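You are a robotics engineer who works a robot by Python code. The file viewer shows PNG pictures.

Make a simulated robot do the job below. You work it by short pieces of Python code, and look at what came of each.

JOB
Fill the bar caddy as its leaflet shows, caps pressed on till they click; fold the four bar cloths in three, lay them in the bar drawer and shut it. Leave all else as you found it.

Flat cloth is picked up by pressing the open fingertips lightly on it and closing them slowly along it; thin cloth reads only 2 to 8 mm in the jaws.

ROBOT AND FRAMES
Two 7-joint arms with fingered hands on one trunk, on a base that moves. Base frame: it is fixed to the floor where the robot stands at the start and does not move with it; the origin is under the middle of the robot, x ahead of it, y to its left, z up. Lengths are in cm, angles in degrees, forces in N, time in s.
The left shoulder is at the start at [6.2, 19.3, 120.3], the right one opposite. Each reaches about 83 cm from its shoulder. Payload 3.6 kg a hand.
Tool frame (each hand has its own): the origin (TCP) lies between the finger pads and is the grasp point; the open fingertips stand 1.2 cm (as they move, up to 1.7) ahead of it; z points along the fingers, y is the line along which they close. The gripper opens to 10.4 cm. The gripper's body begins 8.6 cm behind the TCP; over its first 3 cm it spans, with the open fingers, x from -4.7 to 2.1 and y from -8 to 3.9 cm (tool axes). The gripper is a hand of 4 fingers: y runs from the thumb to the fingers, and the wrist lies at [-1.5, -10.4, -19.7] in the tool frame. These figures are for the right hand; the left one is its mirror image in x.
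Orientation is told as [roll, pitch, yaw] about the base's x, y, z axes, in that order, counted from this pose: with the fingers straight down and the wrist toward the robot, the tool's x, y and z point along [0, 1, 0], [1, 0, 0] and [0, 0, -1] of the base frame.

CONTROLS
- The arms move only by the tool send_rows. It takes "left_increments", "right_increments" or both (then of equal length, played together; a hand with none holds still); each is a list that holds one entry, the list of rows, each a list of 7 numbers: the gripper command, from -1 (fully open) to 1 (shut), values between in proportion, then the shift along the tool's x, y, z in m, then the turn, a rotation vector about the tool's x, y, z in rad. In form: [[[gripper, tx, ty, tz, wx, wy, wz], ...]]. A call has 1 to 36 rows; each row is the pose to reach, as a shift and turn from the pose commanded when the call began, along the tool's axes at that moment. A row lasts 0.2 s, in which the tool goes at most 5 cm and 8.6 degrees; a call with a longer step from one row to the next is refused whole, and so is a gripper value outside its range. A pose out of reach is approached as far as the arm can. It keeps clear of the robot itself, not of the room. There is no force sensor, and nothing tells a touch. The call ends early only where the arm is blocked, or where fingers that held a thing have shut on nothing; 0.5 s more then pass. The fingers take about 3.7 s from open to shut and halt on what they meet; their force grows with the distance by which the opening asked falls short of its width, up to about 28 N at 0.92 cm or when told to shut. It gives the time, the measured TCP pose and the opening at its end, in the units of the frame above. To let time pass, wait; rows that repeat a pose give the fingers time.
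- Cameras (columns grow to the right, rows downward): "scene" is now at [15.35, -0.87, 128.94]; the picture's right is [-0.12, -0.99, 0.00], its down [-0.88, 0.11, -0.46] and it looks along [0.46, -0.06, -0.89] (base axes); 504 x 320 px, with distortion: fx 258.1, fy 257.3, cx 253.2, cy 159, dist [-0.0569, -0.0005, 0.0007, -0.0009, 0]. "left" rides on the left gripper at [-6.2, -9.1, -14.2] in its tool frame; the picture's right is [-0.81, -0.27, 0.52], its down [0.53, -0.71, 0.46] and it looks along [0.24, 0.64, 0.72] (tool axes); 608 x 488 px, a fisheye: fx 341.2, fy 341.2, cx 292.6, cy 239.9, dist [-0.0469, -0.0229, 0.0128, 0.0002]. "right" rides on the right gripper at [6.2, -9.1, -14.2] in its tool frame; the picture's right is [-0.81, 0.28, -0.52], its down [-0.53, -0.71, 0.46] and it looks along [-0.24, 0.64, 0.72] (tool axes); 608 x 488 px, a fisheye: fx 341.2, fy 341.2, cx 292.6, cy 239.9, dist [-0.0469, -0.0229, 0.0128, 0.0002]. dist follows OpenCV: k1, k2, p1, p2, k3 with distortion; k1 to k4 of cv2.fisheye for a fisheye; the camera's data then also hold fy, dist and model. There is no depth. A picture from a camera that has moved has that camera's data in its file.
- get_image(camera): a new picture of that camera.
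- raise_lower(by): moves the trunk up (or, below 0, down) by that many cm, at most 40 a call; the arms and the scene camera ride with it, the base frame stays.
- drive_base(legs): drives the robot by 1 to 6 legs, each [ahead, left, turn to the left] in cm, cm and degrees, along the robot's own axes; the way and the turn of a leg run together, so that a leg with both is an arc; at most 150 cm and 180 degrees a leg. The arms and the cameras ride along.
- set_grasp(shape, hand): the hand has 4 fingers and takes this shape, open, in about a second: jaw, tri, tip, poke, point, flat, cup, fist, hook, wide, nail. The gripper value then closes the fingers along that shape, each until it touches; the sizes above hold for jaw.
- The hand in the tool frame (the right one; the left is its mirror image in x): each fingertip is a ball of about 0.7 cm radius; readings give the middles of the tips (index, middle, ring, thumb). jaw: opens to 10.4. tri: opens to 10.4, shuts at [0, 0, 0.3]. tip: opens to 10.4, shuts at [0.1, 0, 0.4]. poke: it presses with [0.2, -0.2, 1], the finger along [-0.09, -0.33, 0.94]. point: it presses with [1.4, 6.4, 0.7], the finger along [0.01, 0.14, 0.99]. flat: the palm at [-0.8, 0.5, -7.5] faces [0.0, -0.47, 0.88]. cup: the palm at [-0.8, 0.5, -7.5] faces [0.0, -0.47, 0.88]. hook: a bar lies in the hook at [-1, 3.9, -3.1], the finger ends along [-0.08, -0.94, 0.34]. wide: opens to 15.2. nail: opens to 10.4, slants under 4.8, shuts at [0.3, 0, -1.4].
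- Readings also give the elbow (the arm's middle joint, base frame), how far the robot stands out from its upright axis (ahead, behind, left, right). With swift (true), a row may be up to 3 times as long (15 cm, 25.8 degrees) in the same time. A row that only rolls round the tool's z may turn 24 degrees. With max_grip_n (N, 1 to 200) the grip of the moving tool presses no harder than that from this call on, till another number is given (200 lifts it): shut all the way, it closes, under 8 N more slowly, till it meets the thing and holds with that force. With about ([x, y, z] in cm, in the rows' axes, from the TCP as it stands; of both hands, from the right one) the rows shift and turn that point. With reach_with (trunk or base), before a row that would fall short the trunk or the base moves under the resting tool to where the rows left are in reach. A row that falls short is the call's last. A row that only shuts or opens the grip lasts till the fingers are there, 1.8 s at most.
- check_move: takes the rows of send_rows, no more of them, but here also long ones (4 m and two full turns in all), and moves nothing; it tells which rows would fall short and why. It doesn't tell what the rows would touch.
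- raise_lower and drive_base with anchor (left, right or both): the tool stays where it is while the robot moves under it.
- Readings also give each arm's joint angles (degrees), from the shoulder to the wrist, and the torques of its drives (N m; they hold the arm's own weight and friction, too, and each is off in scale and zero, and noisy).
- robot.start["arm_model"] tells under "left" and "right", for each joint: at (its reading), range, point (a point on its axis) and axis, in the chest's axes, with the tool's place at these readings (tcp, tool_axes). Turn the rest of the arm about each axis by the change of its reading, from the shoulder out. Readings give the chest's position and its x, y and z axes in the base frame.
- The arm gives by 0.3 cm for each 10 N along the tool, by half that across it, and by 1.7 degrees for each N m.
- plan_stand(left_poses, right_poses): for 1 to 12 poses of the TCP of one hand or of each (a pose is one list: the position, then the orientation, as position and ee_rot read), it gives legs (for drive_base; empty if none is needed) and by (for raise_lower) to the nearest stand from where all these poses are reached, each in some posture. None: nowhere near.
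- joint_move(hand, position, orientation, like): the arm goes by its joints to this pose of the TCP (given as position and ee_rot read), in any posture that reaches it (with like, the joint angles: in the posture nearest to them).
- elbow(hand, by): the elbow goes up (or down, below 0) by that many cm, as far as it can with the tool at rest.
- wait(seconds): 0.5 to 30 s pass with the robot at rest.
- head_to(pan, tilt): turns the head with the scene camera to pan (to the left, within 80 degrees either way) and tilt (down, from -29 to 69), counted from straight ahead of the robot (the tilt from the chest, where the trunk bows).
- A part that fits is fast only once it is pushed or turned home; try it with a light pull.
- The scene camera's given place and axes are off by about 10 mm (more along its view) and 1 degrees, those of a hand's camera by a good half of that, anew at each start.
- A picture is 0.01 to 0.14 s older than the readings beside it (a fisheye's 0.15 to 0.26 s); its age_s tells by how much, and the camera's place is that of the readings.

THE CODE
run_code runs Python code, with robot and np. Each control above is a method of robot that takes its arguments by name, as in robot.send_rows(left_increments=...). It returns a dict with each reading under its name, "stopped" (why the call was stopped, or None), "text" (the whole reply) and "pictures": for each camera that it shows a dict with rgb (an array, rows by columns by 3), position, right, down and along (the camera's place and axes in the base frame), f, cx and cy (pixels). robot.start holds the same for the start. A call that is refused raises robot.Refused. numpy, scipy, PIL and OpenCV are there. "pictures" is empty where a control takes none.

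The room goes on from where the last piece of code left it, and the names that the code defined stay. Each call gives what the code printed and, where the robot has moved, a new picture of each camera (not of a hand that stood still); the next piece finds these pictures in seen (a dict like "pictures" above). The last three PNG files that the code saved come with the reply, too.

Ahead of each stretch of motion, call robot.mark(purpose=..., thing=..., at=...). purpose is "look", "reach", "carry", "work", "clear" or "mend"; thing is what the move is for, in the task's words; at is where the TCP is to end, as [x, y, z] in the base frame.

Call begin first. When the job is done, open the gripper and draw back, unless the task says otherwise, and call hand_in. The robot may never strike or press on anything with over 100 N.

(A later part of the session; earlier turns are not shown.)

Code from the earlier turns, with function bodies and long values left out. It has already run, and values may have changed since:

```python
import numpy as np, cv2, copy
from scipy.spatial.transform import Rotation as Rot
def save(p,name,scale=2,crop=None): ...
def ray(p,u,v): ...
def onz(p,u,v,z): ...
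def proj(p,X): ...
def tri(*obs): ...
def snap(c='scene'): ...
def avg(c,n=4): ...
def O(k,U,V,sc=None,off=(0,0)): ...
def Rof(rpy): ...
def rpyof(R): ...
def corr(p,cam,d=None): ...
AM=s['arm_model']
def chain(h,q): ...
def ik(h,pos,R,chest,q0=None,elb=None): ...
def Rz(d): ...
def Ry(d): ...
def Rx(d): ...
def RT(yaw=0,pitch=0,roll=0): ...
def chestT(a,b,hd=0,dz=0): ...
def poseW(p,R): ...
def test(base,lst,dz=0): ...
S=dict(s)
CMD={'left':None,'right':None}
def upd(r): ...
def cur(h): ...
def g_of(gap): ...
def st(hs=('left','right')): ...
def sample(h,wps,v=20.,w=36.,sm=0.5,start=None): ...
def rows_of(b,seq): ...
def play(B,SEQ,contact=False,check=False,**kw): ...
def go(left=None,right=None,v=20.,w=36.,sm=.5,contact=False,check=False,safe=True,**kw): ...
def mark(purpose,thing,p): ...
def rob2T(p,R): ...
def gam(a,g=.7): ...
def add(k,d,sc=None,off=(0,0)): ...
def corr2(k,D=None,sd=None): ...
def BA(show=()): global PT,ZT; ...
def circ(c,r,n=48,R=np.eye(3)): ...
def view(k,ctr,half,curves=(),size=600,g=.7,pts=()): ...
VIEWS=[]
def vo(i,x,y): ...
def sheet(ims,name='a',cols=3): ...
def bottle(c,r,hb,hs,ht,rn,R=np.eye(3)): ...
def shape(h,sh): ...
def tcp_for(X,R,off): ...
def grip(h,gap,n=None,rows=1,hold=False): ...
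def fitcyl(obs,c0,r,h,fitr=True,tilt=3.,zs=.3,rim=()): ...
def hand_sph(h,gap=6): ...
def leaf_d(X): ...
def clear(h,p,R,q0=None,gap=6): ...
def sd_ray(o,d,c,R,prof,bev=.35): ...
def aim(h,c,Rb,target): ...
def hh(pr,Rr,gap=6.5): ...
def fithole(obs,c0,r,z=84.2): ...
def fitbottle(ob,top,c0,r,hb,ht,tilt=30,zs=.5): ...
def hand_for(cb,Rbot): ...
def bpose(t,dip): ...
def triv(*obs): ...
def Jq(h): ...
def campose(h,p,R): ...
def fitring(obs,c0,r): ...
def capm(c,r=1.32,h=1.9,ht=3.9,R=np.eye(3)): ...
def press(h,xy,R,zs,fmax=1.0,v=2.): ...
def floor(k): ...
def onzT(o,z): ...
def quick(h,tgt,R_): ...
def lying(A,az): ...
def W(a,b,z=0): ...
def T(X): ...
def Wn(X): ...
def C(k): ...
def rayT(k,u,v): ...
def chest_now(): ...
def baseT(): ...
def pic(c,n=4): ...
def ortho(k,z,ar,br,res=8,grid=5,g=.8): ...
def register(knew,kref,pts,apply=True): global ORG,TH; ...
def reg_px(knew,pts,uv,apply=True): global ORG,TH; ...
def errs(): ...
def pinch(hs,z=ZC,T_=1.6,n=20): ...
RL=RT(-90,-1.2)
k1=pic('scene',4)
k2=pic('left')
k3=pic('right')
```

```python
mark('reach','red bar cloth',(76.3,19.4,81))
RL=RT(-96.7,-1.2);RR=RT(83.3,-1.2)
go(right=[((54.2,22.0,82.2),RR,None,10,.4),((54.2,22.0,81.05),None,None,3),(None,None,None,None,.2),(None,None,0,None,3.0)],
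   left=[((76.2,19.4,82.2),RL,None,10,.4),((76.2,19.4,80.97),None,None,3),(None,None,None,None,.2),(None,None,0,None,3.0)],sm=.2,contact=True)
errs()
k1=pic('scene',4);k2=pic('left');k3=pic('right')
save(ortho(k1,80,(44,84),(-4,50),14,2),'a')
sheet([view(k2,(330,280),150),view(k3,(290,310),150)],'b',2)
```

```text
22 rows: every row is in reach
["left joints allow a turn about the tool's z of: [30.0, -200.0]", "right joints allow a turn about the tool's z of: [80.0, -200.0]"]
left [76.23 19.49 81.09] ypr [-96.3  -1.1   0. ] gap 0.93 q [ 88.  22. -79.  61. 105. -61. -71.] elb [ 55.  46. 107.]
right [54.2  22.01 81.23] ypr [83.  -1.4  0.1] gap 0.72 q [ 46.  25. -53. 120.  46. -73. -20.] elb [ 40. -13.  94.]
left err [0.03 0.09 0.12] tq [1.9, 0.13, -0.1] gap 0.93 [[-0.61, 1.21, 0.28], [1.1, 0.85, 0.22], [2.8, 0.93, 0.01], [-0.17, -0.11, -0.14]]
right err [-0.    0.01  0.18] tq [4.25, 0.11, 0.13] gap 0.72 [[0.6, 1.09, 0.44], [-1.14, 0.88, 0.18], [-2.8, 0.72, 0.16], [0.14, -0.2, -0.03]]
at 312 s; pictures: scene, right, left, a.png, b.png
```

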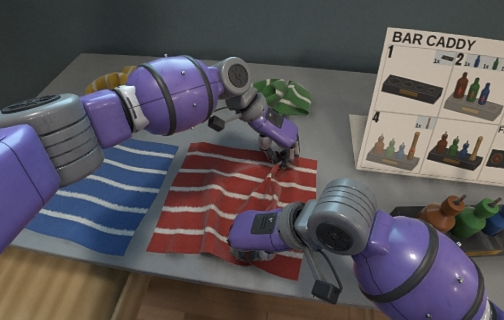

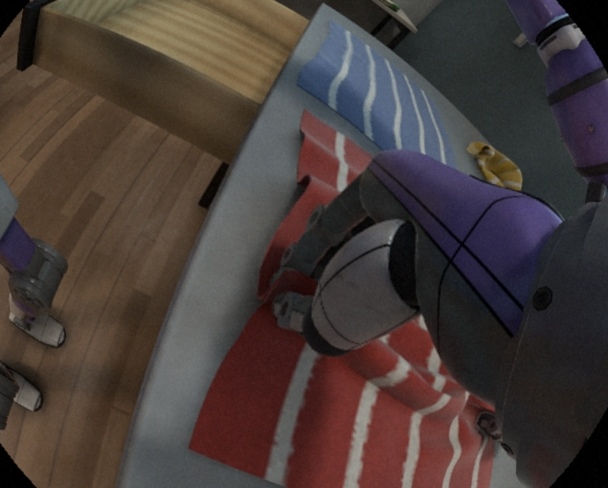

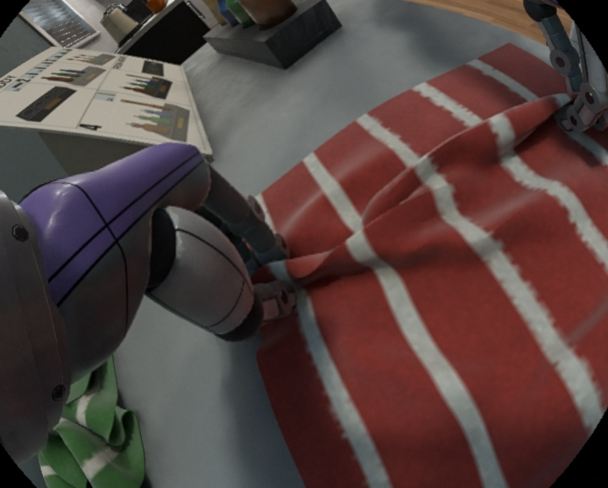

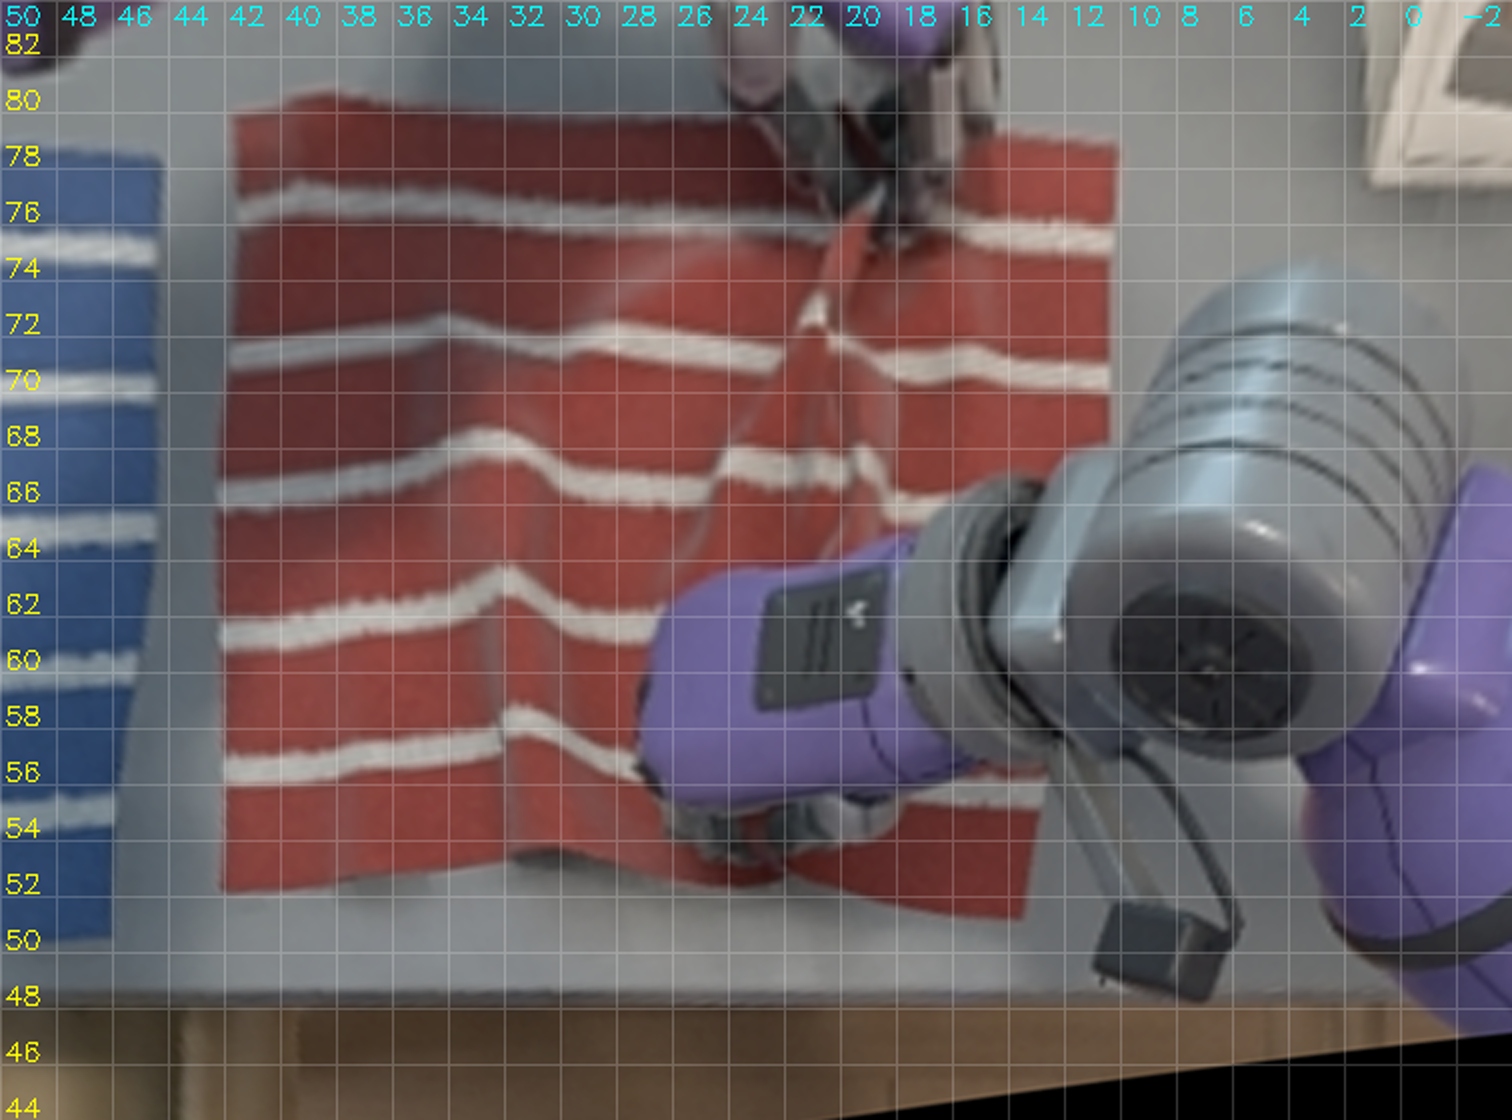

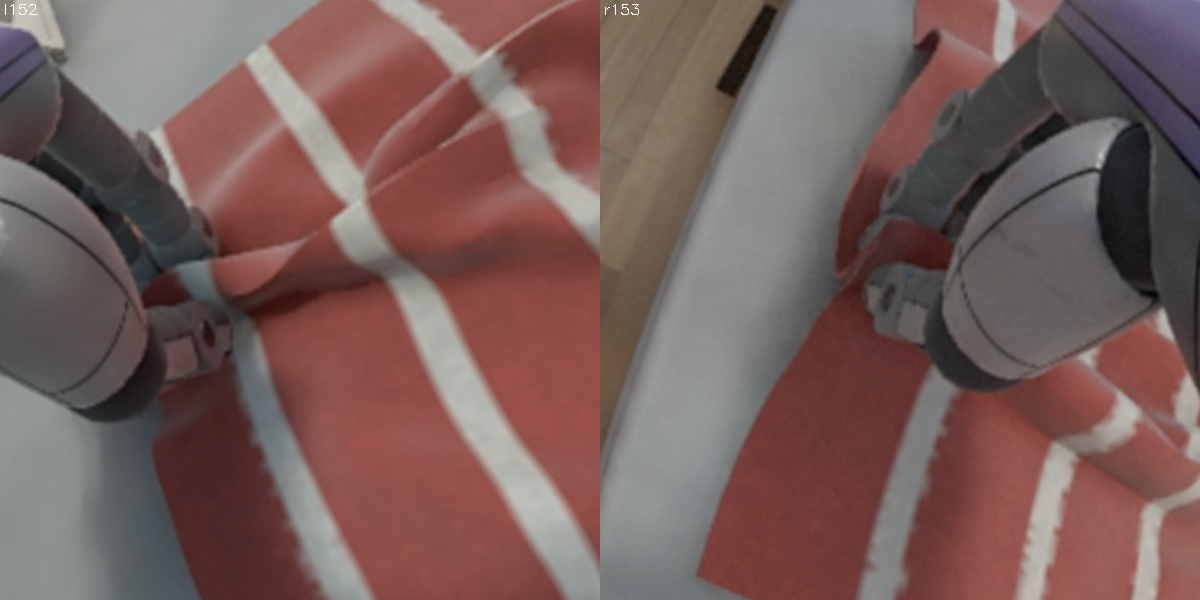

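```python
mark('work','red bar cloth',(77.3,38.6,82.5))
def arc(p0,p1,R1,h=8.,v=11):
    p0=np.array(p0,float);p1=np.array(p1,float);out=[]
    for u,hh in((.05,.25),(.38,.92),(.55,1.),(.85,.5),(1,0)):
        p=p0+(p1-p0)*u;p[2]=p0[2]+(p1[2]-p0[2])*u+hh*h;out.append(p)
    return out
def arcw(hn,p1,R1,h=8.,T=(.35,.8,.35,.7,.55)):
    p0,Ra=CMD[hn] if CMD[hn] is not None else cur(hn)
    from scipy.spatial.transform import Slerp
    sl=Slerp([0,1],Rot.from_matrix([Ra,R1]))
    return [(p,sl(u).as_matrix(),None,40,t) for p,u,t in zip(arc(p0,p1,R1,h),(.05,.38,.55,.85,1),T)]
RL=RT(-90.5,-5);RR=RT(89.5,5)
go(left=arcw('left',(77.3,38.6,82.5),RL,7.3),right=arcw('right',(54.9,38.8,82.5),RR,7.3),sm=.4)
k1=pic('scene',4);k2=pic('left');k3=pic('right')
save(ortho(k1,80,(44,84),(10,54),14,2),'a')
sheet([view(k2,(400,280),200),view(k3,(290,310),170)],'b',2)
```

```text
16 rows: every row is in reach
["left joints allow a turn about the tool's z of: [30.0, -50.0]", "right joints allow a turn about the tool's z of: [90.0, -70.0]"]
left [77.27 38.65 82.53] ypr [-90.4  -4.9   0. ] gap 0.73 q [ 86.  41. -72.  56. 116. -71. -89.] elb [ 51.  55. 109.]
right [55.01 38.76 82.48] ypr [89.2  5.1  0.1] gap 0.57 q [ 69.  -3. -75.  92.  47. -72.  -8.] elb [50.  2. 98.]
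at 315 s; pictures: scene, right, left, a.png, b.png
```

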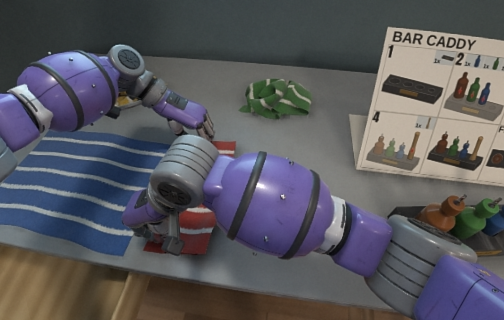

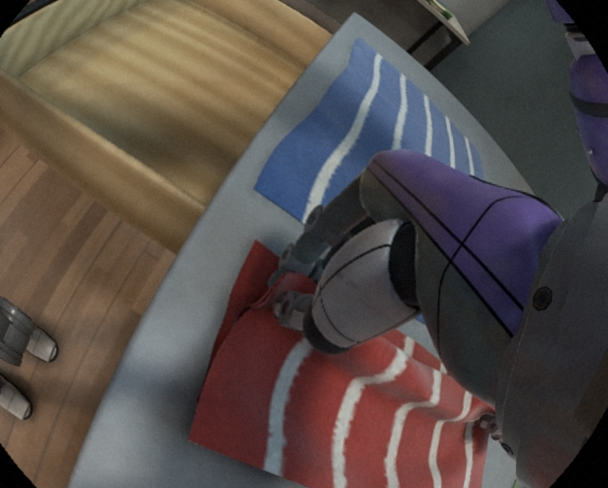

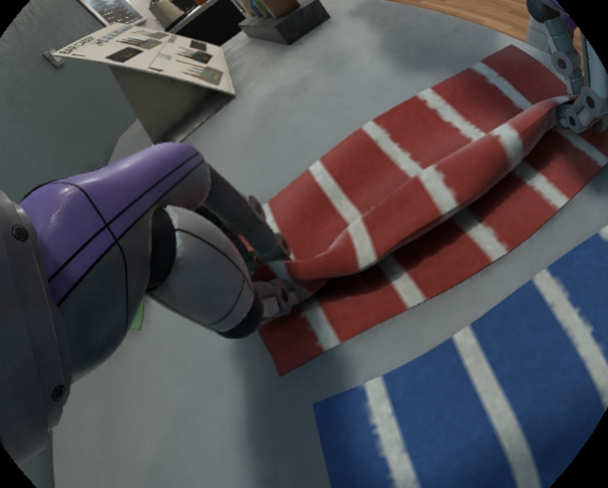

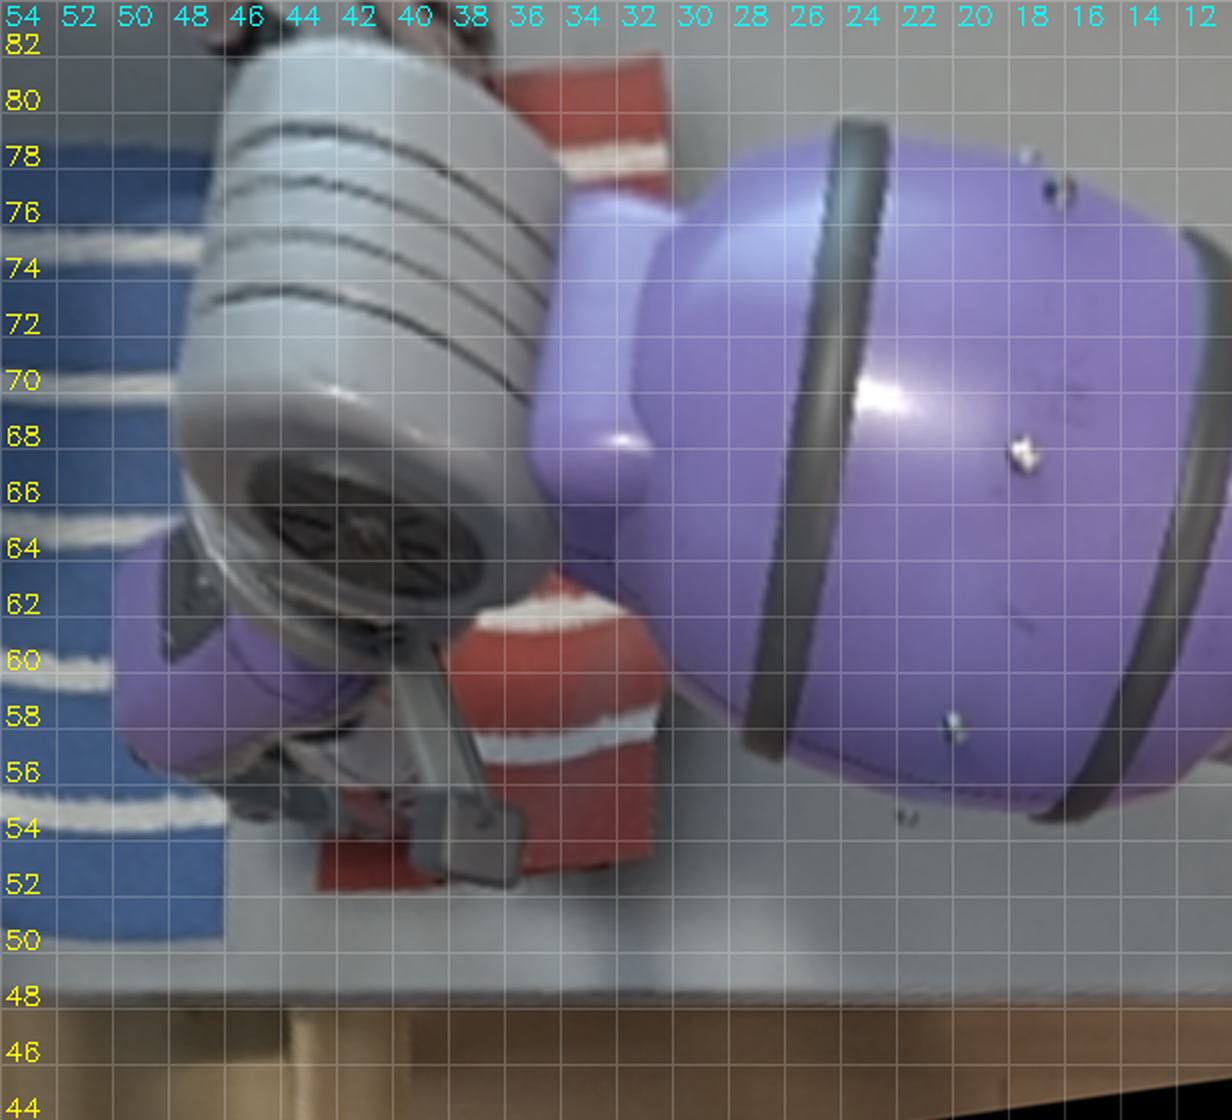

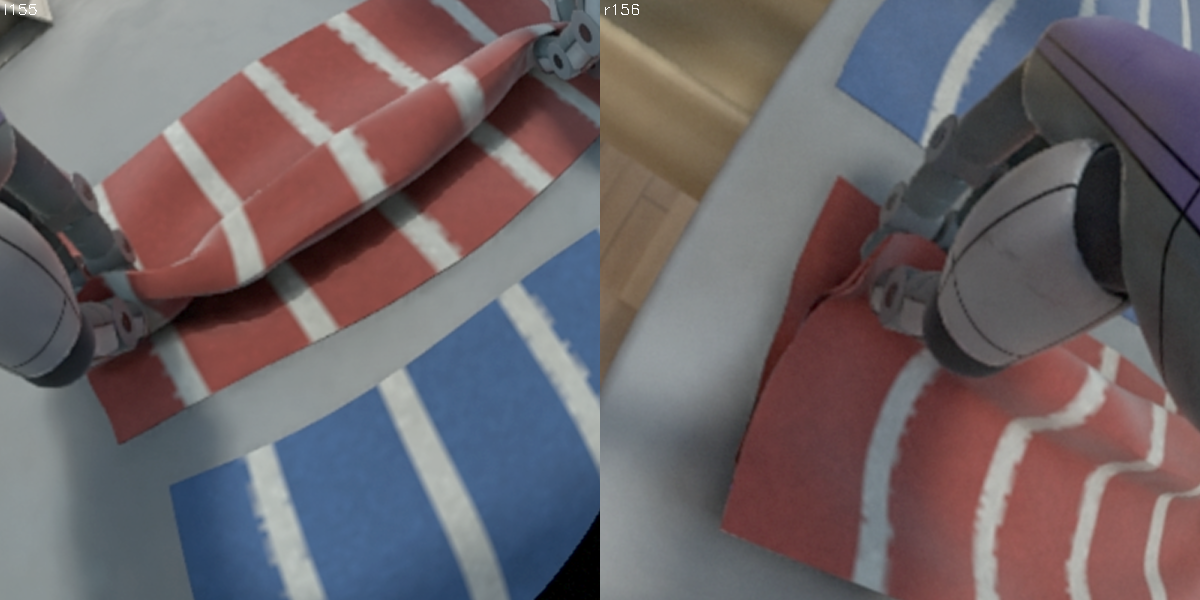

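```python
mark('clear','red bar cloth',(58,36,88))
Lw=[((77.3,41.4,82.4),None,5.2),((77.0,41.4,86.5),None,6.0,10),((60,36.3,89),RT(0,-1.2),6.7)]
Rw=[((54.9,41.6,82.4),None,5.2),((54.9,41.4,86.5),None,6.0,10),((52,12,90),RT(60,0),6.7,25)]
go(left=Lw,right=Rw,check=True)
print(S['left_joint angles'])
```

```text
27 rows: right hand would fall short: row 19, 20, 21, 22, 23, 24, 25, 26, 27 (row 19: joint 4 at its end (1 is at the shoulder); short by 1.4 cm and 1.0 degrees; the last pose is in reach with the trunk moved by 5.0 cm; with reach_with the robot looks for a place from which the rows are in reach)
[86.2, 40.6, -72.1, 55.6, 116.2, -71.2, -89.2]
at 315 s; pictures: scene
```

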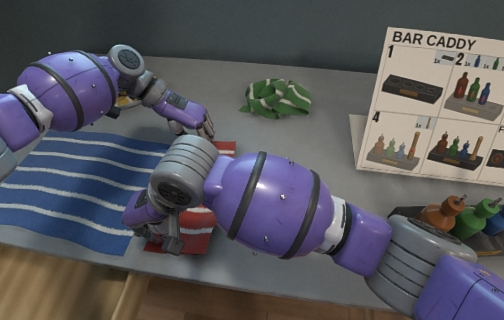

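```python
Lw=[((77.3,41.4,82.4),None,5.2),((77.0,41.4,86.5),None,6.0,10),((60,37.5,87.5),RT(0,-1.2),6.7)]
Rw=[((54.9,41.6,82.4),None,5.2),((54.9,41.4,86.5),None,6.0,10),((58,15,86.5),RT(80,0),6.7,16)]
go(left=Lw,right=Rw,w=45) if False else go(left=Lw,right=Rw,w=40)
k1=pic('scene',4);k2=pic('left');k3=pic('right')
save(ortho(k1,81,(44,86),(20,54),16,2),'a')
```

```text
26 rows: every row is in reach
["left joints allow a turn about the tool's z of: [250.0, -80.0]", "right joints allow a turn about the tool's z of: [90.0, -190.0]"]
left [60.03 37.56 87.48] ypr [ 0.1 -1.5  0.1] gap 6.7 q [ 70.  72. -76. 143.  20. -74.  80.] elb [ 38.  65. 112.]
right [57.96 15.   86.46] ypr [80.1  0.1  0. ] gap 6.82 q [ 82.  47. -82. 124.  66. -52.  -5.] elb [ 48. -23. 108.]
at 321 s; pictures: scene, right, left, a.png
```

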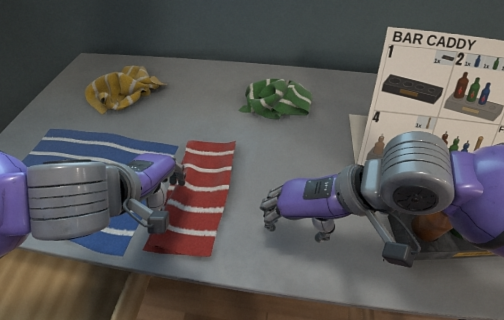

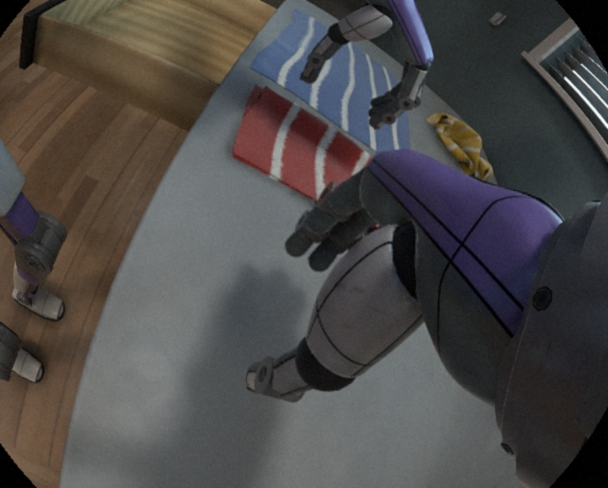

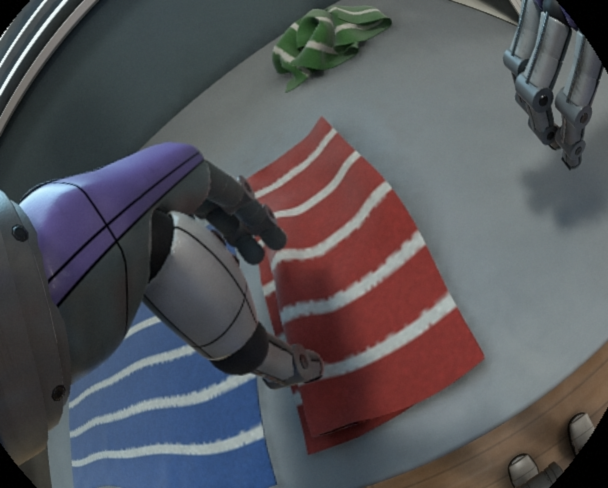

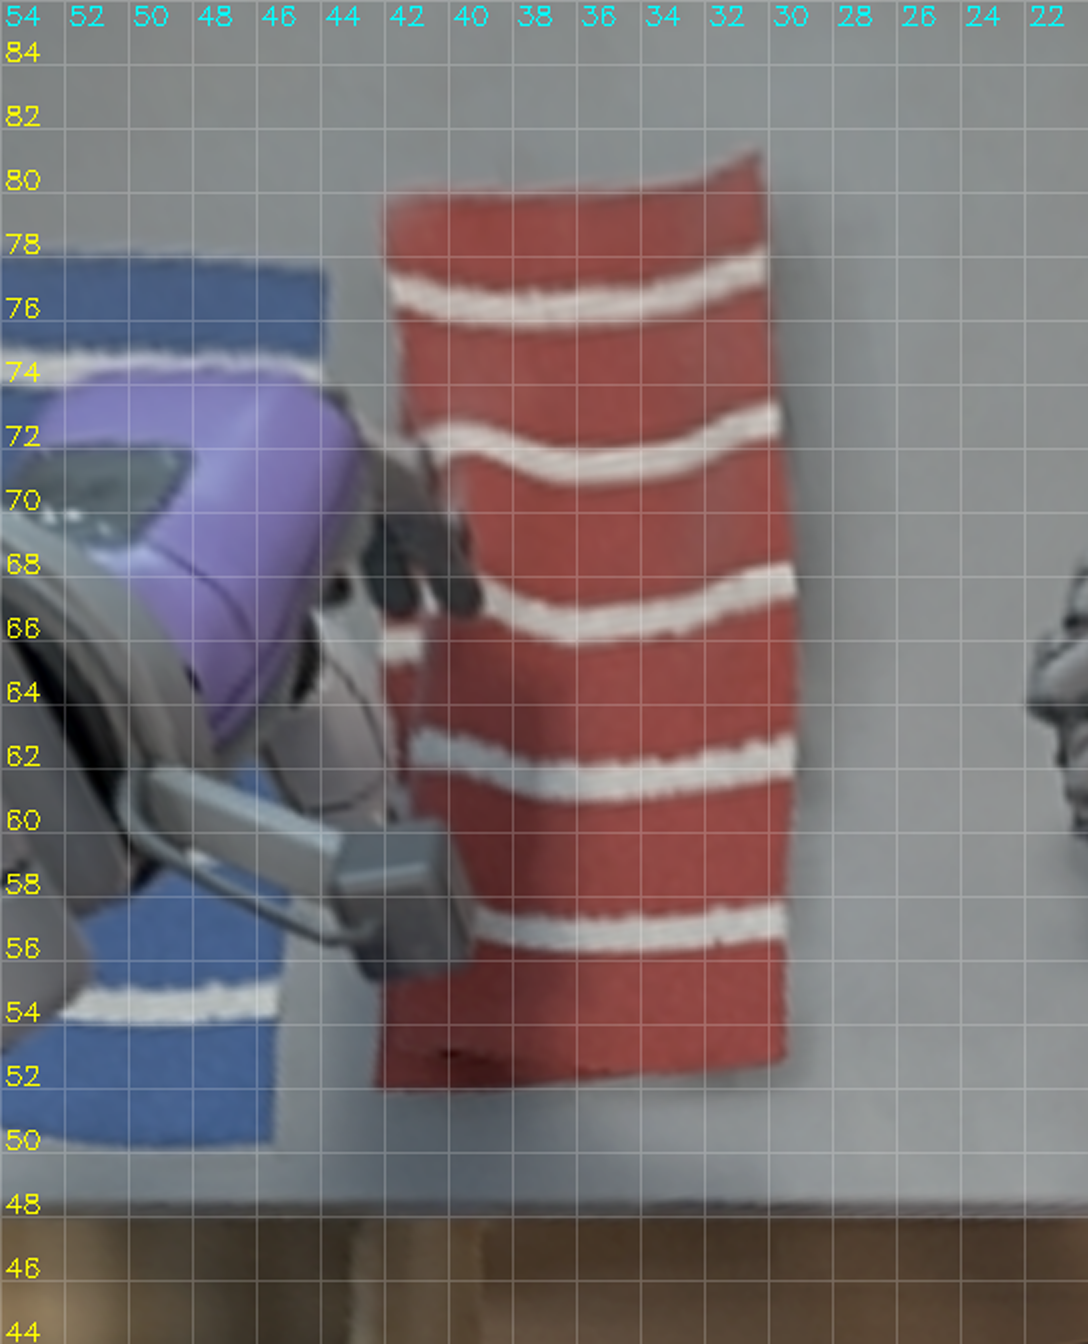

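```python
mark('reach','folded red bar cloth',(58.5,35.5,81.5))
RL=RT(0,-1.2)
go(left=[((58.5,35.5,83.3),RL,None,12),((58.5,35.5,81.5),None,None,3),(None,None,None,None,.2)],sm=.3,contact=True)
errs()
k2=pic('left');k3=pic('right')
sheet([view(k2,(330,330),150),view(k3,(290,140),80)],'b',2)
```

```text
8 rows: every row is in reach
["left joints allow a turn about the tool's z of: [60.0, -50.0]"]
left [58.46 35.5  81.51] ypr [ 0.  -0.9 -0. ] gap 6.71 q [ 62.  65. -80. 138.   8. -73.  84.] elb [ 38.  64. 108.]
left err [-0.04  0.    0.01] tq [4.8, -0.39, 0.02] gap 6.71 [[-0.61, 4.03, 0.3], [1.14, 3.97, 0.47], [2.84, 3.98, 0.04], [0.07, -4.11, 0.31]]
at 323 s; pictures: scene, left, b.png
```

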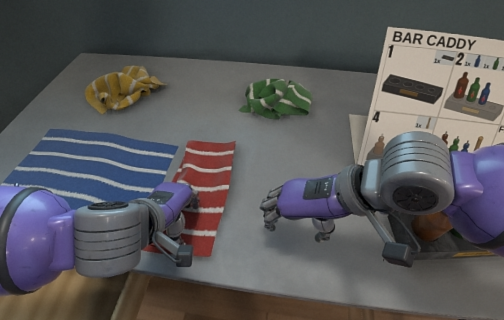

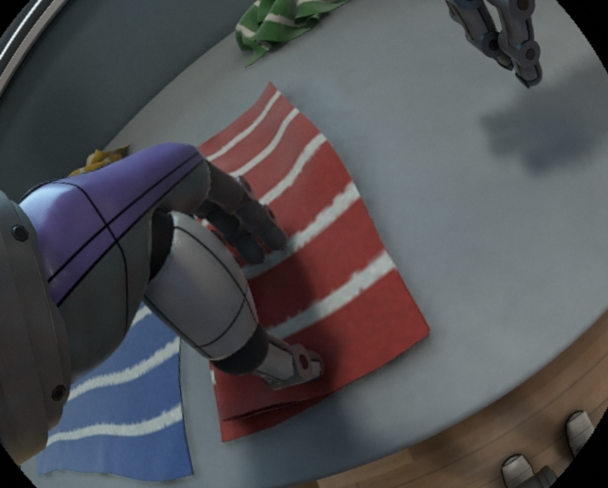

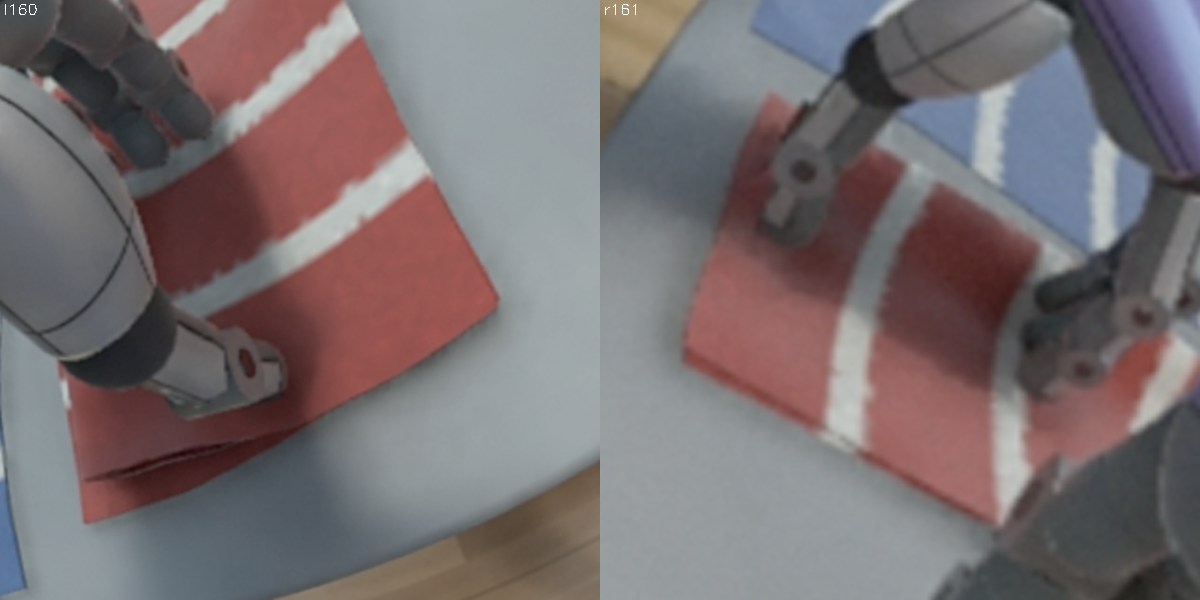

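```python
go(left=[((58.5,35.5,81.1),None,None,3),(None,None,None,None,.2)],sm=.2,contact=True,safe=False)
errs()
if cur('left')[0][2]-81.1<.17:
    go(left=[((58.5,35.5,80.95),None,None,3)],sm=.2,contact=True,safe=False);errs()
go(left=[(None,None,3.2,None,1.8)],sm=.2,contact=True,safe=False);errs()
k2=pic('left');k3=pic('right')
sheet([view(k2,(330,330),150),view(k3,(290,140),80)],'b',2)
```

```text
["left joints allow a turn about the tool's z of: [60.0, -50.0]"]
left off by [-0.05 -0.05  0.28]
left [58.45 35.45 81.38] ypr [ 0.  -0.7 -0. ] gap 6.65 q [ 61.  65. -80. 137.   8. -73.  84.] elb [ 38.  63. 108.]
left err [-0.05 -0.05  0.28] tq [3.2, 0.09, -0.13] gap 6.65 [[-0.61, 4.03, 0.3], [1.14, 3.97, 0.47], [2.84, 3.98, 0.04], [0.07, -4.11, 0.31]]
["left joints allow a turn about the tool's z of: [60.0, -50.0]"]
left off by [ 0.03 -0.05  0.29]
left [58.53 35.45 81.39] ypr [-0.1 -1.   0. ] gap 3.37 q [ 61.  65. -80. 137.   8. -73.  84.] elb [ 38.  63. 108.]
left err [ 0.03 -0.05  0.29] tq [3.14, 0.35, -0.2] gap 3.37 [[-0.58, 2.47, 0.46], [1.11, 2.4, 0.39], [2.76, 2.23, -0.04], [0.11, -2.48, 0.23]]
at 330 s; pictures: scene, left, b.png
```

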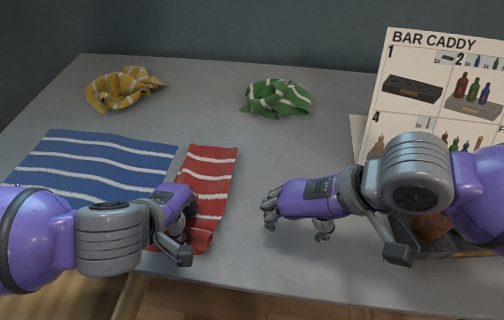

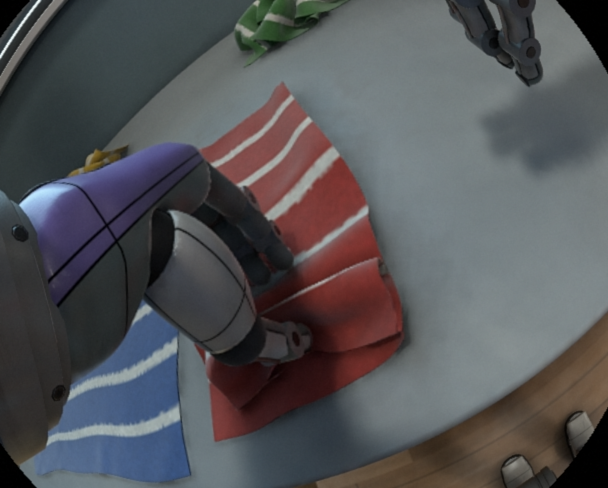

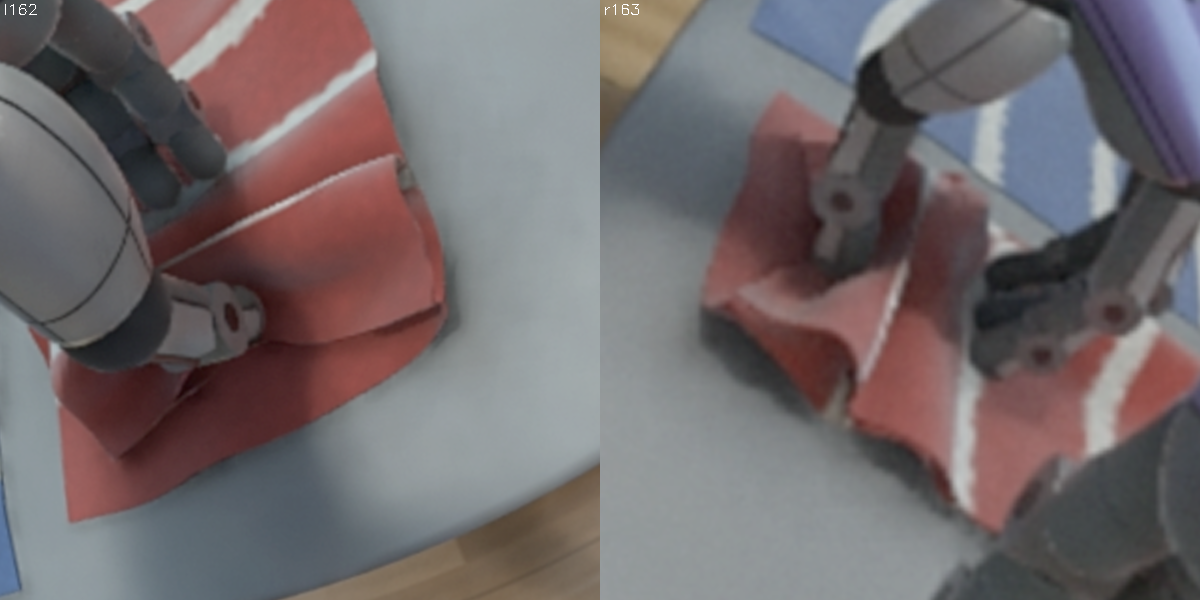

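```python
cp0,cR0=chest_now();(ba,bb),hd0=baseT();print(cp0,cR0,ba,bb,hd0)
def chest_at(a,b,hd=0,dz=0):
    Rr=Rz(hd-hd0);return np.array([a,b,dz])+Rr@(cp0-np.array([ba,bb,0])),Rr@cR0
def tik(h,pos,R,stand=(22,17,0,0),q0=None):
    q,e,pts=ik(h,np.array(pos,float),R,chest_at(*stand),q0)
    rg=np.array(AM[h]['range']);mg=np.minimum(q-rg[:,0],rg[:,1]-q)
    return f"e {e:.1f} marg {mg.min():.0f}(j{mg.argmin()+1}) q {np.round(q)} elb {np.round(pts[3])} wr {np.round(pts[5])}"
for stand in((22,17,0,0),(14,17,0,0),(14,17,0,8),(8,17,0,0)):
    print(stand)
    for yaw in(30,0,-30):
        print('  ',yaw,tik('left',(47.2,36,80),RT(yaw,-45),stand,S['left_joint angles']))
    print('  far',tik('left',(74,19,81),RT(-90,0),stand,[88,22,-79,61,105,-61,-71]))
    for pos,R in(((35,75,95),RT(60,-45)),((40,62,70),RT(90,-30)),((22,62,70),RT(90,-30)),((22,75,70),RT(0,-30))):
        print('  dr',pos,tik('left',pos,R,stand))
```

```text
[ 26.47  17.24 121.15] [[ 0.91  0.    0.42]
 [-0.    1.   -0.  ]
 [-0.42  0.    0.91]] 21.988484457397703 17.077739524541105 -0.1802053024412551
(22, 17, 0, 0)
   30 e 0.0 marg 0(j6) q [  21.   40.  -86.  120.  -78. -115.  105.] elb [27. 54. 95.] wr [28. 27. 87.]
   0 e 0.0 marg 19(j6) q [  35.   59. -106.  123.  -83.  -96.  117.] elb [ 31.  62. 102.] wr [26. 37. 87.]
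   -30 e 0.0 marg 25(j4) q [  46.   74. -111.  119. -102.  -68.  137.] elb [ 31.  66. 109.] wr [29. 48. 87.]
  far e 0.0 marg 50(j2) q [ 88.  27. -82.  73.  98. -54. -56.] elb [ 54.  48. 107.] wr [ 76.  29. 101.]
  dr (35, 75, 95) e 12.7 marg 26(j3) q [ 29.   7. 121.  90.  92. -81. -83.] elb [29. 43. 90.] wr [14. 68. 89.]
  dr (40, 62, 70) e 0.0 marg 23(j2) q [-10.   0.  12. 107. -63. -72. 102.] elb [13. 37. 93.] wr [39. 43. 82.]
  dr (22, 62, 70) e 0.0 marg 17(j2) q [-36.  -6.  17. 109. -70. -57. 124.] elb [  3.  34. 103.] wr [21. 43. 82.]
  dr (22, 75, 70) e 0.6 marg 3(j4) q [  -8.   39.   99.    5.   87.  -97. -136.] elb [ 15.  56. 100.] wr [ 3. 76. 82.]
(14, 17, 0, 0)
   30 e 0.0 marg 0(j6) q [  38.   40.  -90.  118.  -62. -115.  107.] elb [26. 54. 95.] wr [28. 27. 87.]
   0 e 0.0 marg 22(j4) q [  42.   59. -100.  122.  -72.  -86.  117.] elb [ 25.  62. 102.] wr [26. 37. 87.]
   -30 e 0.0 marg 28(j4) q [  54.   72. -106.  116.  -96.  -57.  141.] elb [ 25.  65. 109.] wr [29. 48. 87.]
  far e 0.0 marg 32(j2) q [ 92.   9. -77.  35. 107. -64. -78.] elb [ 49.  39. 109.] wr [ 76.  29. 101.]
  dr (35, 75, 95) e 13.8 marg 0(j7) q [ -31.   29.   31.   90. -114.  -51.  172.] elb [ -0.  53. 103.] wr [17. 67. 85.]
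  dr (40, 62, 70) e 0.0 marg 28(j2) q [  3.   5.   8. 100. -61. -79.  98.] elb [11. 39. 90.] wr [39. 43. 82.]
  dr (22, 62, 70) e 0.0 marg 21(j2) q [-26.  -2.  14. 111. -65. -65. 113.] elb [-2. 36. 98.] wr [21. 43. 82.]
  dr (22, 75, 70) e 0.0 marg 22(j6) q [   4.   24.   96.   42.   84.  -93. -115.] elb [10. 52. 95.] wr [ 3. 76. 82.]
(14, 17, 0, 8)
   30 e 0.0 marg 2(j6) q [  40.   34.  -97.   99.  -55. -113.  122.] elb [ 27.  51. 102.] wr [28. 27. 87.]
   0 e 0.0 marg 27(j6) q [  43.   49. -104.  103.  -72.  -88.  129.] elb [ 27.  58. 107.] wr [26. 37. 87.]
   -30 e 0.0 marg 24(j7) q [  57.   59. -117.   97.  -95.  -67.  148.] elb [ 29.  62. 112.] wr [29. 48. 87.]
  far e 1.3 marg 14(j4) q [ 86.   1. -74.  16. 108. -59. -93.] elb [ 48.  34. 114.] wr [ 74.  29. 101.]
  dr (35, 75, 95) e 0.0 marg 13(j2) q [ -3. -10.  58. 123.  -1. -17.  20.] elb [  7.  33. 100.] wr [ 23.  57. 102.]
  dr (40, 62, 70) e 0.0 marg 33(j2) q [  9.  10.  -0.  78. -60. -78. 116.] elb [14. 42. 98.] wr [39. 43. 82.]
  dr (22, 62, 70) e 0.0 marg 31(j2) q [-18.   8.   3.  89. -64. -71. 130.] elb [  2.  41. 104.] wr [21. 43. 82.]
  dr (22, 75, 70) e 3.4 marg 35(j6) q [   4.   21.   87.   37.   89.  -80. -122.] elb [ 10.  50. 102.] wr [ 5. 73. 85.]
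(8, 17, 0, 0)
   30 e 0.0 marg 4(j6) q [  47.   39.  -90.  114.  -53. -111.  108.] elb [24. 54. 96.] wr [28. 27. 87.]
   0 e 0.0 marg 25(j4) q [ 48.  58. -95. 119. -65. -79. 117.] elb [ 21.  61. 103.] wr [26. 37. 87.]
   -30 e 0.0 marg 27(j7) q [  60.   69. -103.  111.  -92.  -51.  145.] elb [ 22.  65. 109.] wr [29. 48. 87.]
  far e 3.6 marg 29(j4) q [ 92.   8. -74.  31. 103. -59. -80.] elb [ 43.  38. 109.] wr [ 70.  30. 102.]
  dr (35, 75, 95) e 13.6 marg 21(j7) q [ -16.   31.   23.   90. -101.  -53.  151.] elb [-1. 54. 99.] wr [21. 65. 84.]
  dr (40, 62, 70) e 0.0 marg 31(j2) q [ 13.   8.   4.  92. -59. -83.  97.] elb [11. 41. 89.] wr [39. 43. 82.]
  dr (22, 62, 70) e 0.0 marg 21(j2) q [-17.  -2.  14. 109. -64. -69. 105.] elb [-4. 36. 95.] wr [21. 43. 82.]
  dr (22, 75, 70) e 0.0 marg 27(j6) q [   9.   20.   91.   51.   83.  -88. -108.] elb [ 7. 50. 93.] wr [ 3. 77. 82.]
at 330 s; pictures: none, as the robot has not moved
```

```python
mark('carry','folded red bar cloth',(50.8,35.5,81.9))
go(left=[((58.5,35.5,81.25),None,0,None,1.6),((58.3,35.5,81.95),None,None,3),((50.8,35.5,81.95),RT(0,-6),None,7)],sm=.3)
k1=pic('scene');k2=pic('left');k3=pic('right')
sheet([view(k2,(330,330),170),view(k3,(250,160),110)],'b',2)
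```

```text
17 rows: left hand would fall short: row 14, 15, 16, 17 (row 14: joint 4 at its end (1 is at the shoulder); short by 0.8 cm and 0.0 degrees; the last pose is in reach with the trunk moved by 5.0 cm; with reach_with the robot looks for a place from which the rows are in reach)
Traceback (most recent call last):
  File "code121", line 3, in <module>
    go(left=[((58.5,35.5,81.25),None,0,None,1.6),((58.3,35.5,81.95),None,None,3),((50.8,35.5,81.95),RT(0,-6),None,7)],sm=.3)
    ~~^^^^^^^^^^^^^^^^^^^^^^^^^^^^^^^^^^^^^^^^^^^^^^^^^^^^^^^^^^^^^^^^^^^^^^^^^^^^^^^^^^^^^^^^^^^^^^^^^^^^^^^^^^^^^^^^^^^^^^
  File "code12", line 67, in go
    if safe and not play(dict(B),dict(SEQ),check=True): raise RuntimeError('not in reach')
                                                        ^^^^^^^^^^^^^^^^^^^^^^^^^^^^^^^^^^
RuntimeError: not in reach
at 330 s; pictures: scene
```

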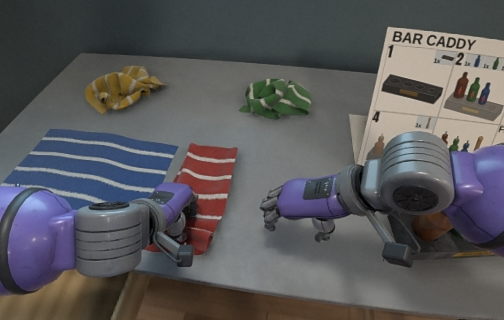

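```python
go(left=[((58.5,35.5,81.25),None,0,None,1.6),((58.3,35.5,81.95),None,None,3),((50.8,35.5,82.0),RT(0,-20),None,7)],sm=.3)
k1=pic('scene');k2=pic('left');k3=pic('right')
sheet([view(k2,(330,330),170),view(k3,(250,160),110)],'b',2)
```

```text
17 rows: left hand would fall short: row 14, 15, 16 (row 14: joint 4 at its end (1 is at the shoulder); short by 0.6 cm and 1.0 degrees; the last pose is in reach with the trunk moved by 5.0 cm; with reach_with the robot looks for a place from which the rows are in reach)
Traceback (most recent call last):
  File "code122", line 2, in <module>
    go(left=[((58.5,35.5,81.25),None,0,None,1.6),((58.3,35.5,81.95),None,None,3),((50.8,35.5,82.0),RT(0,-20),None,7)],sm=.3)
    ~~^^^^^^^^^^^^^^^^^^^^^^^^^^^^^^^^^^^^^^^^^^^^^^^^^^^^^^^^^^^^^^^^^^^^^^^^^^^^^^^^^^^^^^^^^^^^^^^^^^^^^^^^^^^^^^^^^^^^^^
  File "code12", line 67, in go
    if safe and not play(dict(B),dict(SEQ),check=True): raise RuntimeError('not in reach')
                                                        ^^^^^^^^^^^^^^^^^^^^^^^^^^^^^^^^^^
RuntimeError: not in reach
at 330 s; pictures: scene
```

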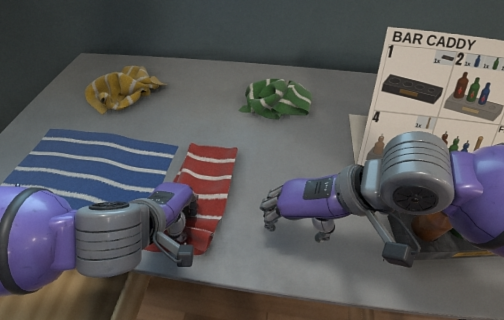

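```python
go(left=[((58.5,35.5,81.25),None,0,None,1.6),((58.3,35.5,82.0),None,None,3)],sm=.3)
r=upd(robot.drive_base(legs=[[-7.5,0,0]]));print(r['stopped'],baseT());st()
k1=pic('scene');k2=pic('left');k3=pic('right')
sheet([view(k2,(330,330),170),view(k3,(290,140),110)],'b',2)
```

```text
11 rows: every row is in reach
["left joints allow a turn about the tool's z of: [280.0, -80.0]"]
left [58.21 35.48 81.97] ypr [ 0.  -0.9 -0. ] gap 0.67 q [ 61.  65. -80. 138.   8. -74.  84.] elb [ 38.  64. 108.]
None (array([14.53, 17.17]), np.float64(-0.08020530244125723))
left [50.67 35.49 81.97] ypr [ 0.  -0.9 -0. ] gap 0.39 q [ 61.  65. -80. 138.   8. -74.  84.] elb [ 31.  64. 108.]
right [50.41 15.01 86.46] ypr [80.1  0.1  0. ] gap 6.82 q [ 82.  47. -82. 124.  66. -52.  -5.] elb [ 41. -23. 108.]
at 335 s; pictures: scene, right, left, b.png
```

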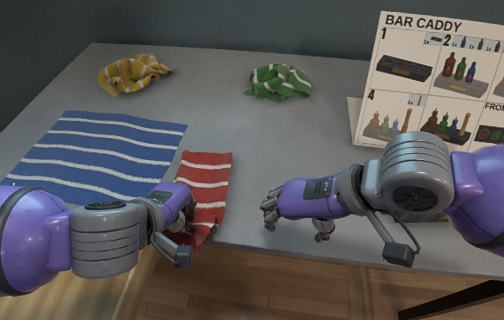

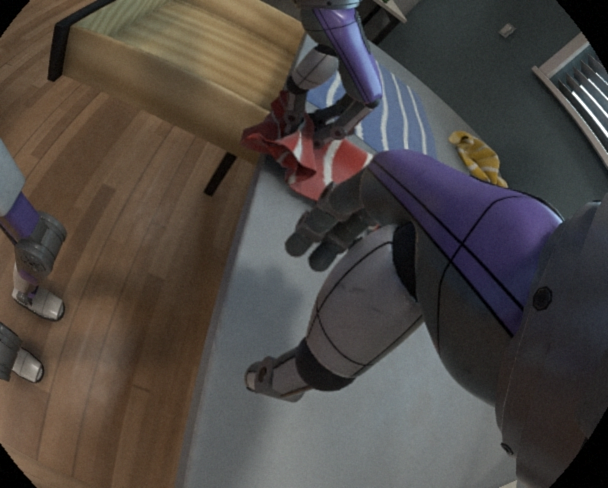

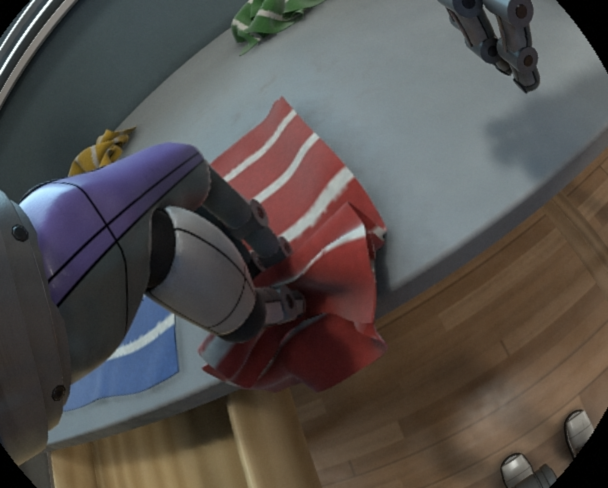

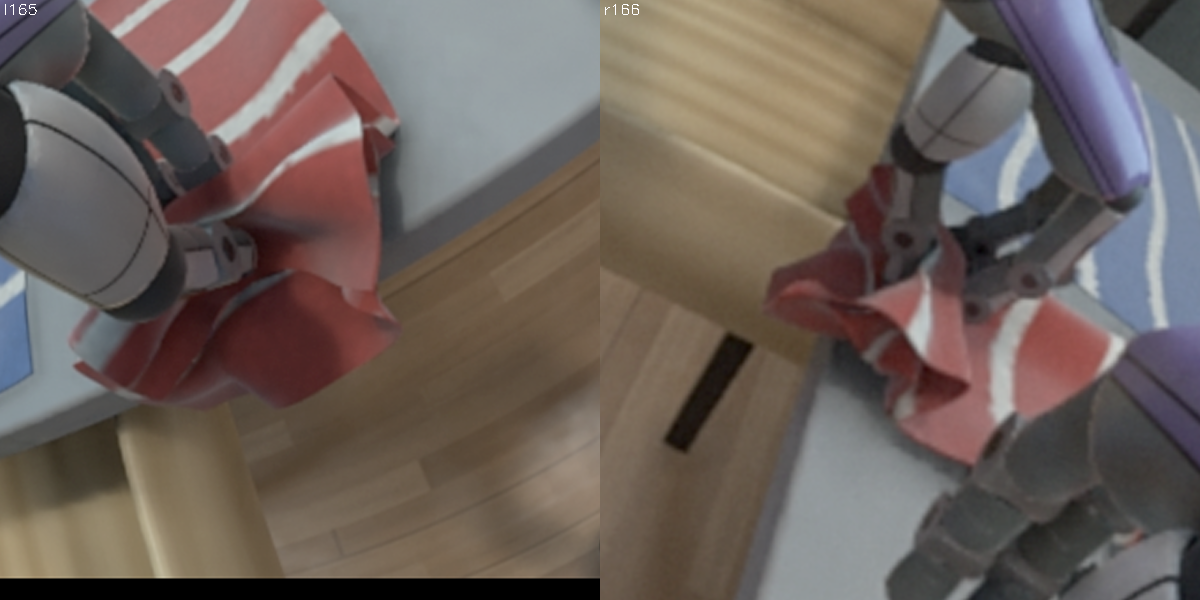

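```python
mark('reach','folded red bar cloth',(44,35.6,84))
go(left=[((48.8,35.5,81.6),RT(0,-1.2),6.0),((47.5,35.5,85),RT(0,-10),6.5,8),((42,35.6,85),RT(0,-45),6.5)],sm=.3)
k1=pic('scene');k2=pic('left');k3=pic('right')
sheet([view(k2,(330,300),170),view(k3,(290,140),110)],'b',2)
```

```text
20 rows: left hand would fall short: row 13, 14, 15, 16, 17, 18, 19, 20 (row 13: joint 4 at its end (1 is at the shoulder); short by 0.5 cm and 1.0 degrees; another posture of the arm reaches the last pose; with reach_with the robot looks for a place from which the rows are in reach)
Traceback (most recent call last):
  File "code124", line 3, in <module>
    go(left=[((48.8,35.5,81.6),RT(0,-1.2),6.0),((47.5,35.5,85),RT(0,-10),6.5,8),((42,35.6,85),RT(0,-45),6.5)],sm=.3)
    ~~^^^^^^^^^^^^^^^^^^^^^^^^^^^^^^^^^^^^^^^^^^^^^^^^^^^^^^^^^^^^^^^^^^^^^^^^^^^^^^^^^^^^^^^^^^^^^^^^^^^^^^^^^^^^^^
  File "code12", line 67, in go
    if safe and not play(dict(B),dict(SEQ),check=True): raise RuntimeError('not in reach')
                                                        ^^^^^^^^^^^^^^^^^^^^^^^^^^^^^^^^^^
RuntimeError: not in reach
at 335 s; pictures: scene
```

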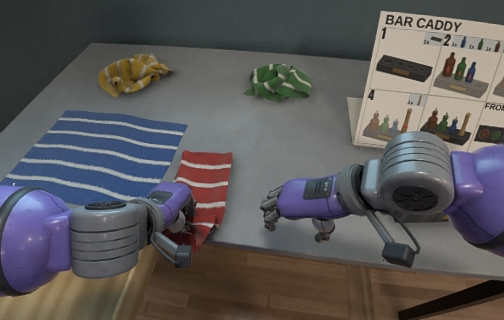

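```python
r=upd(robot.raise_lower(by=6,anchor='left'));print(r['stopped']);st()
go(left=[((48.8,35.5,81.6),RT(0,-1.2),6.0),((47.5,35.5,85),RT(0,-15),6.5,8),((43,35.6,84),RT(0,-45),6.5)],sm=.3)
k1=pic('scene');k2=pic('left');k3=pic('right')
sheet([view(k2,(330,300),170),view(k3,(290,190),110)],'b',2)
```

```text
None
left [50.6  35.45 81.92] ypr [ 0.  -0.8 -0. ] gap 0.18 q [ 53.  59. -86. 124.   3. -65.  87.] elb [ 29.  62. 112.]
right [50.37 15.01 92.38] ypr [80.2  0.1 -0. ] gap 6.82 q [ 61.  42. -66. 118.  67. -61. -15.] elb [ 36. -21. 110.]
19 rows: every row is in reach
["left joints allow a turn about the tool's z of: [90.0, -160.0]"]
left [43.01 35.67 84.06] ypr [  0.2 -45.1  -0.1] gap 6.36 q [ 26.  56. -95. 116. -77. -86. 120.] elb [ 21.  61. 107.]
at 343 s; pictures: scene, right, left, b.png
```

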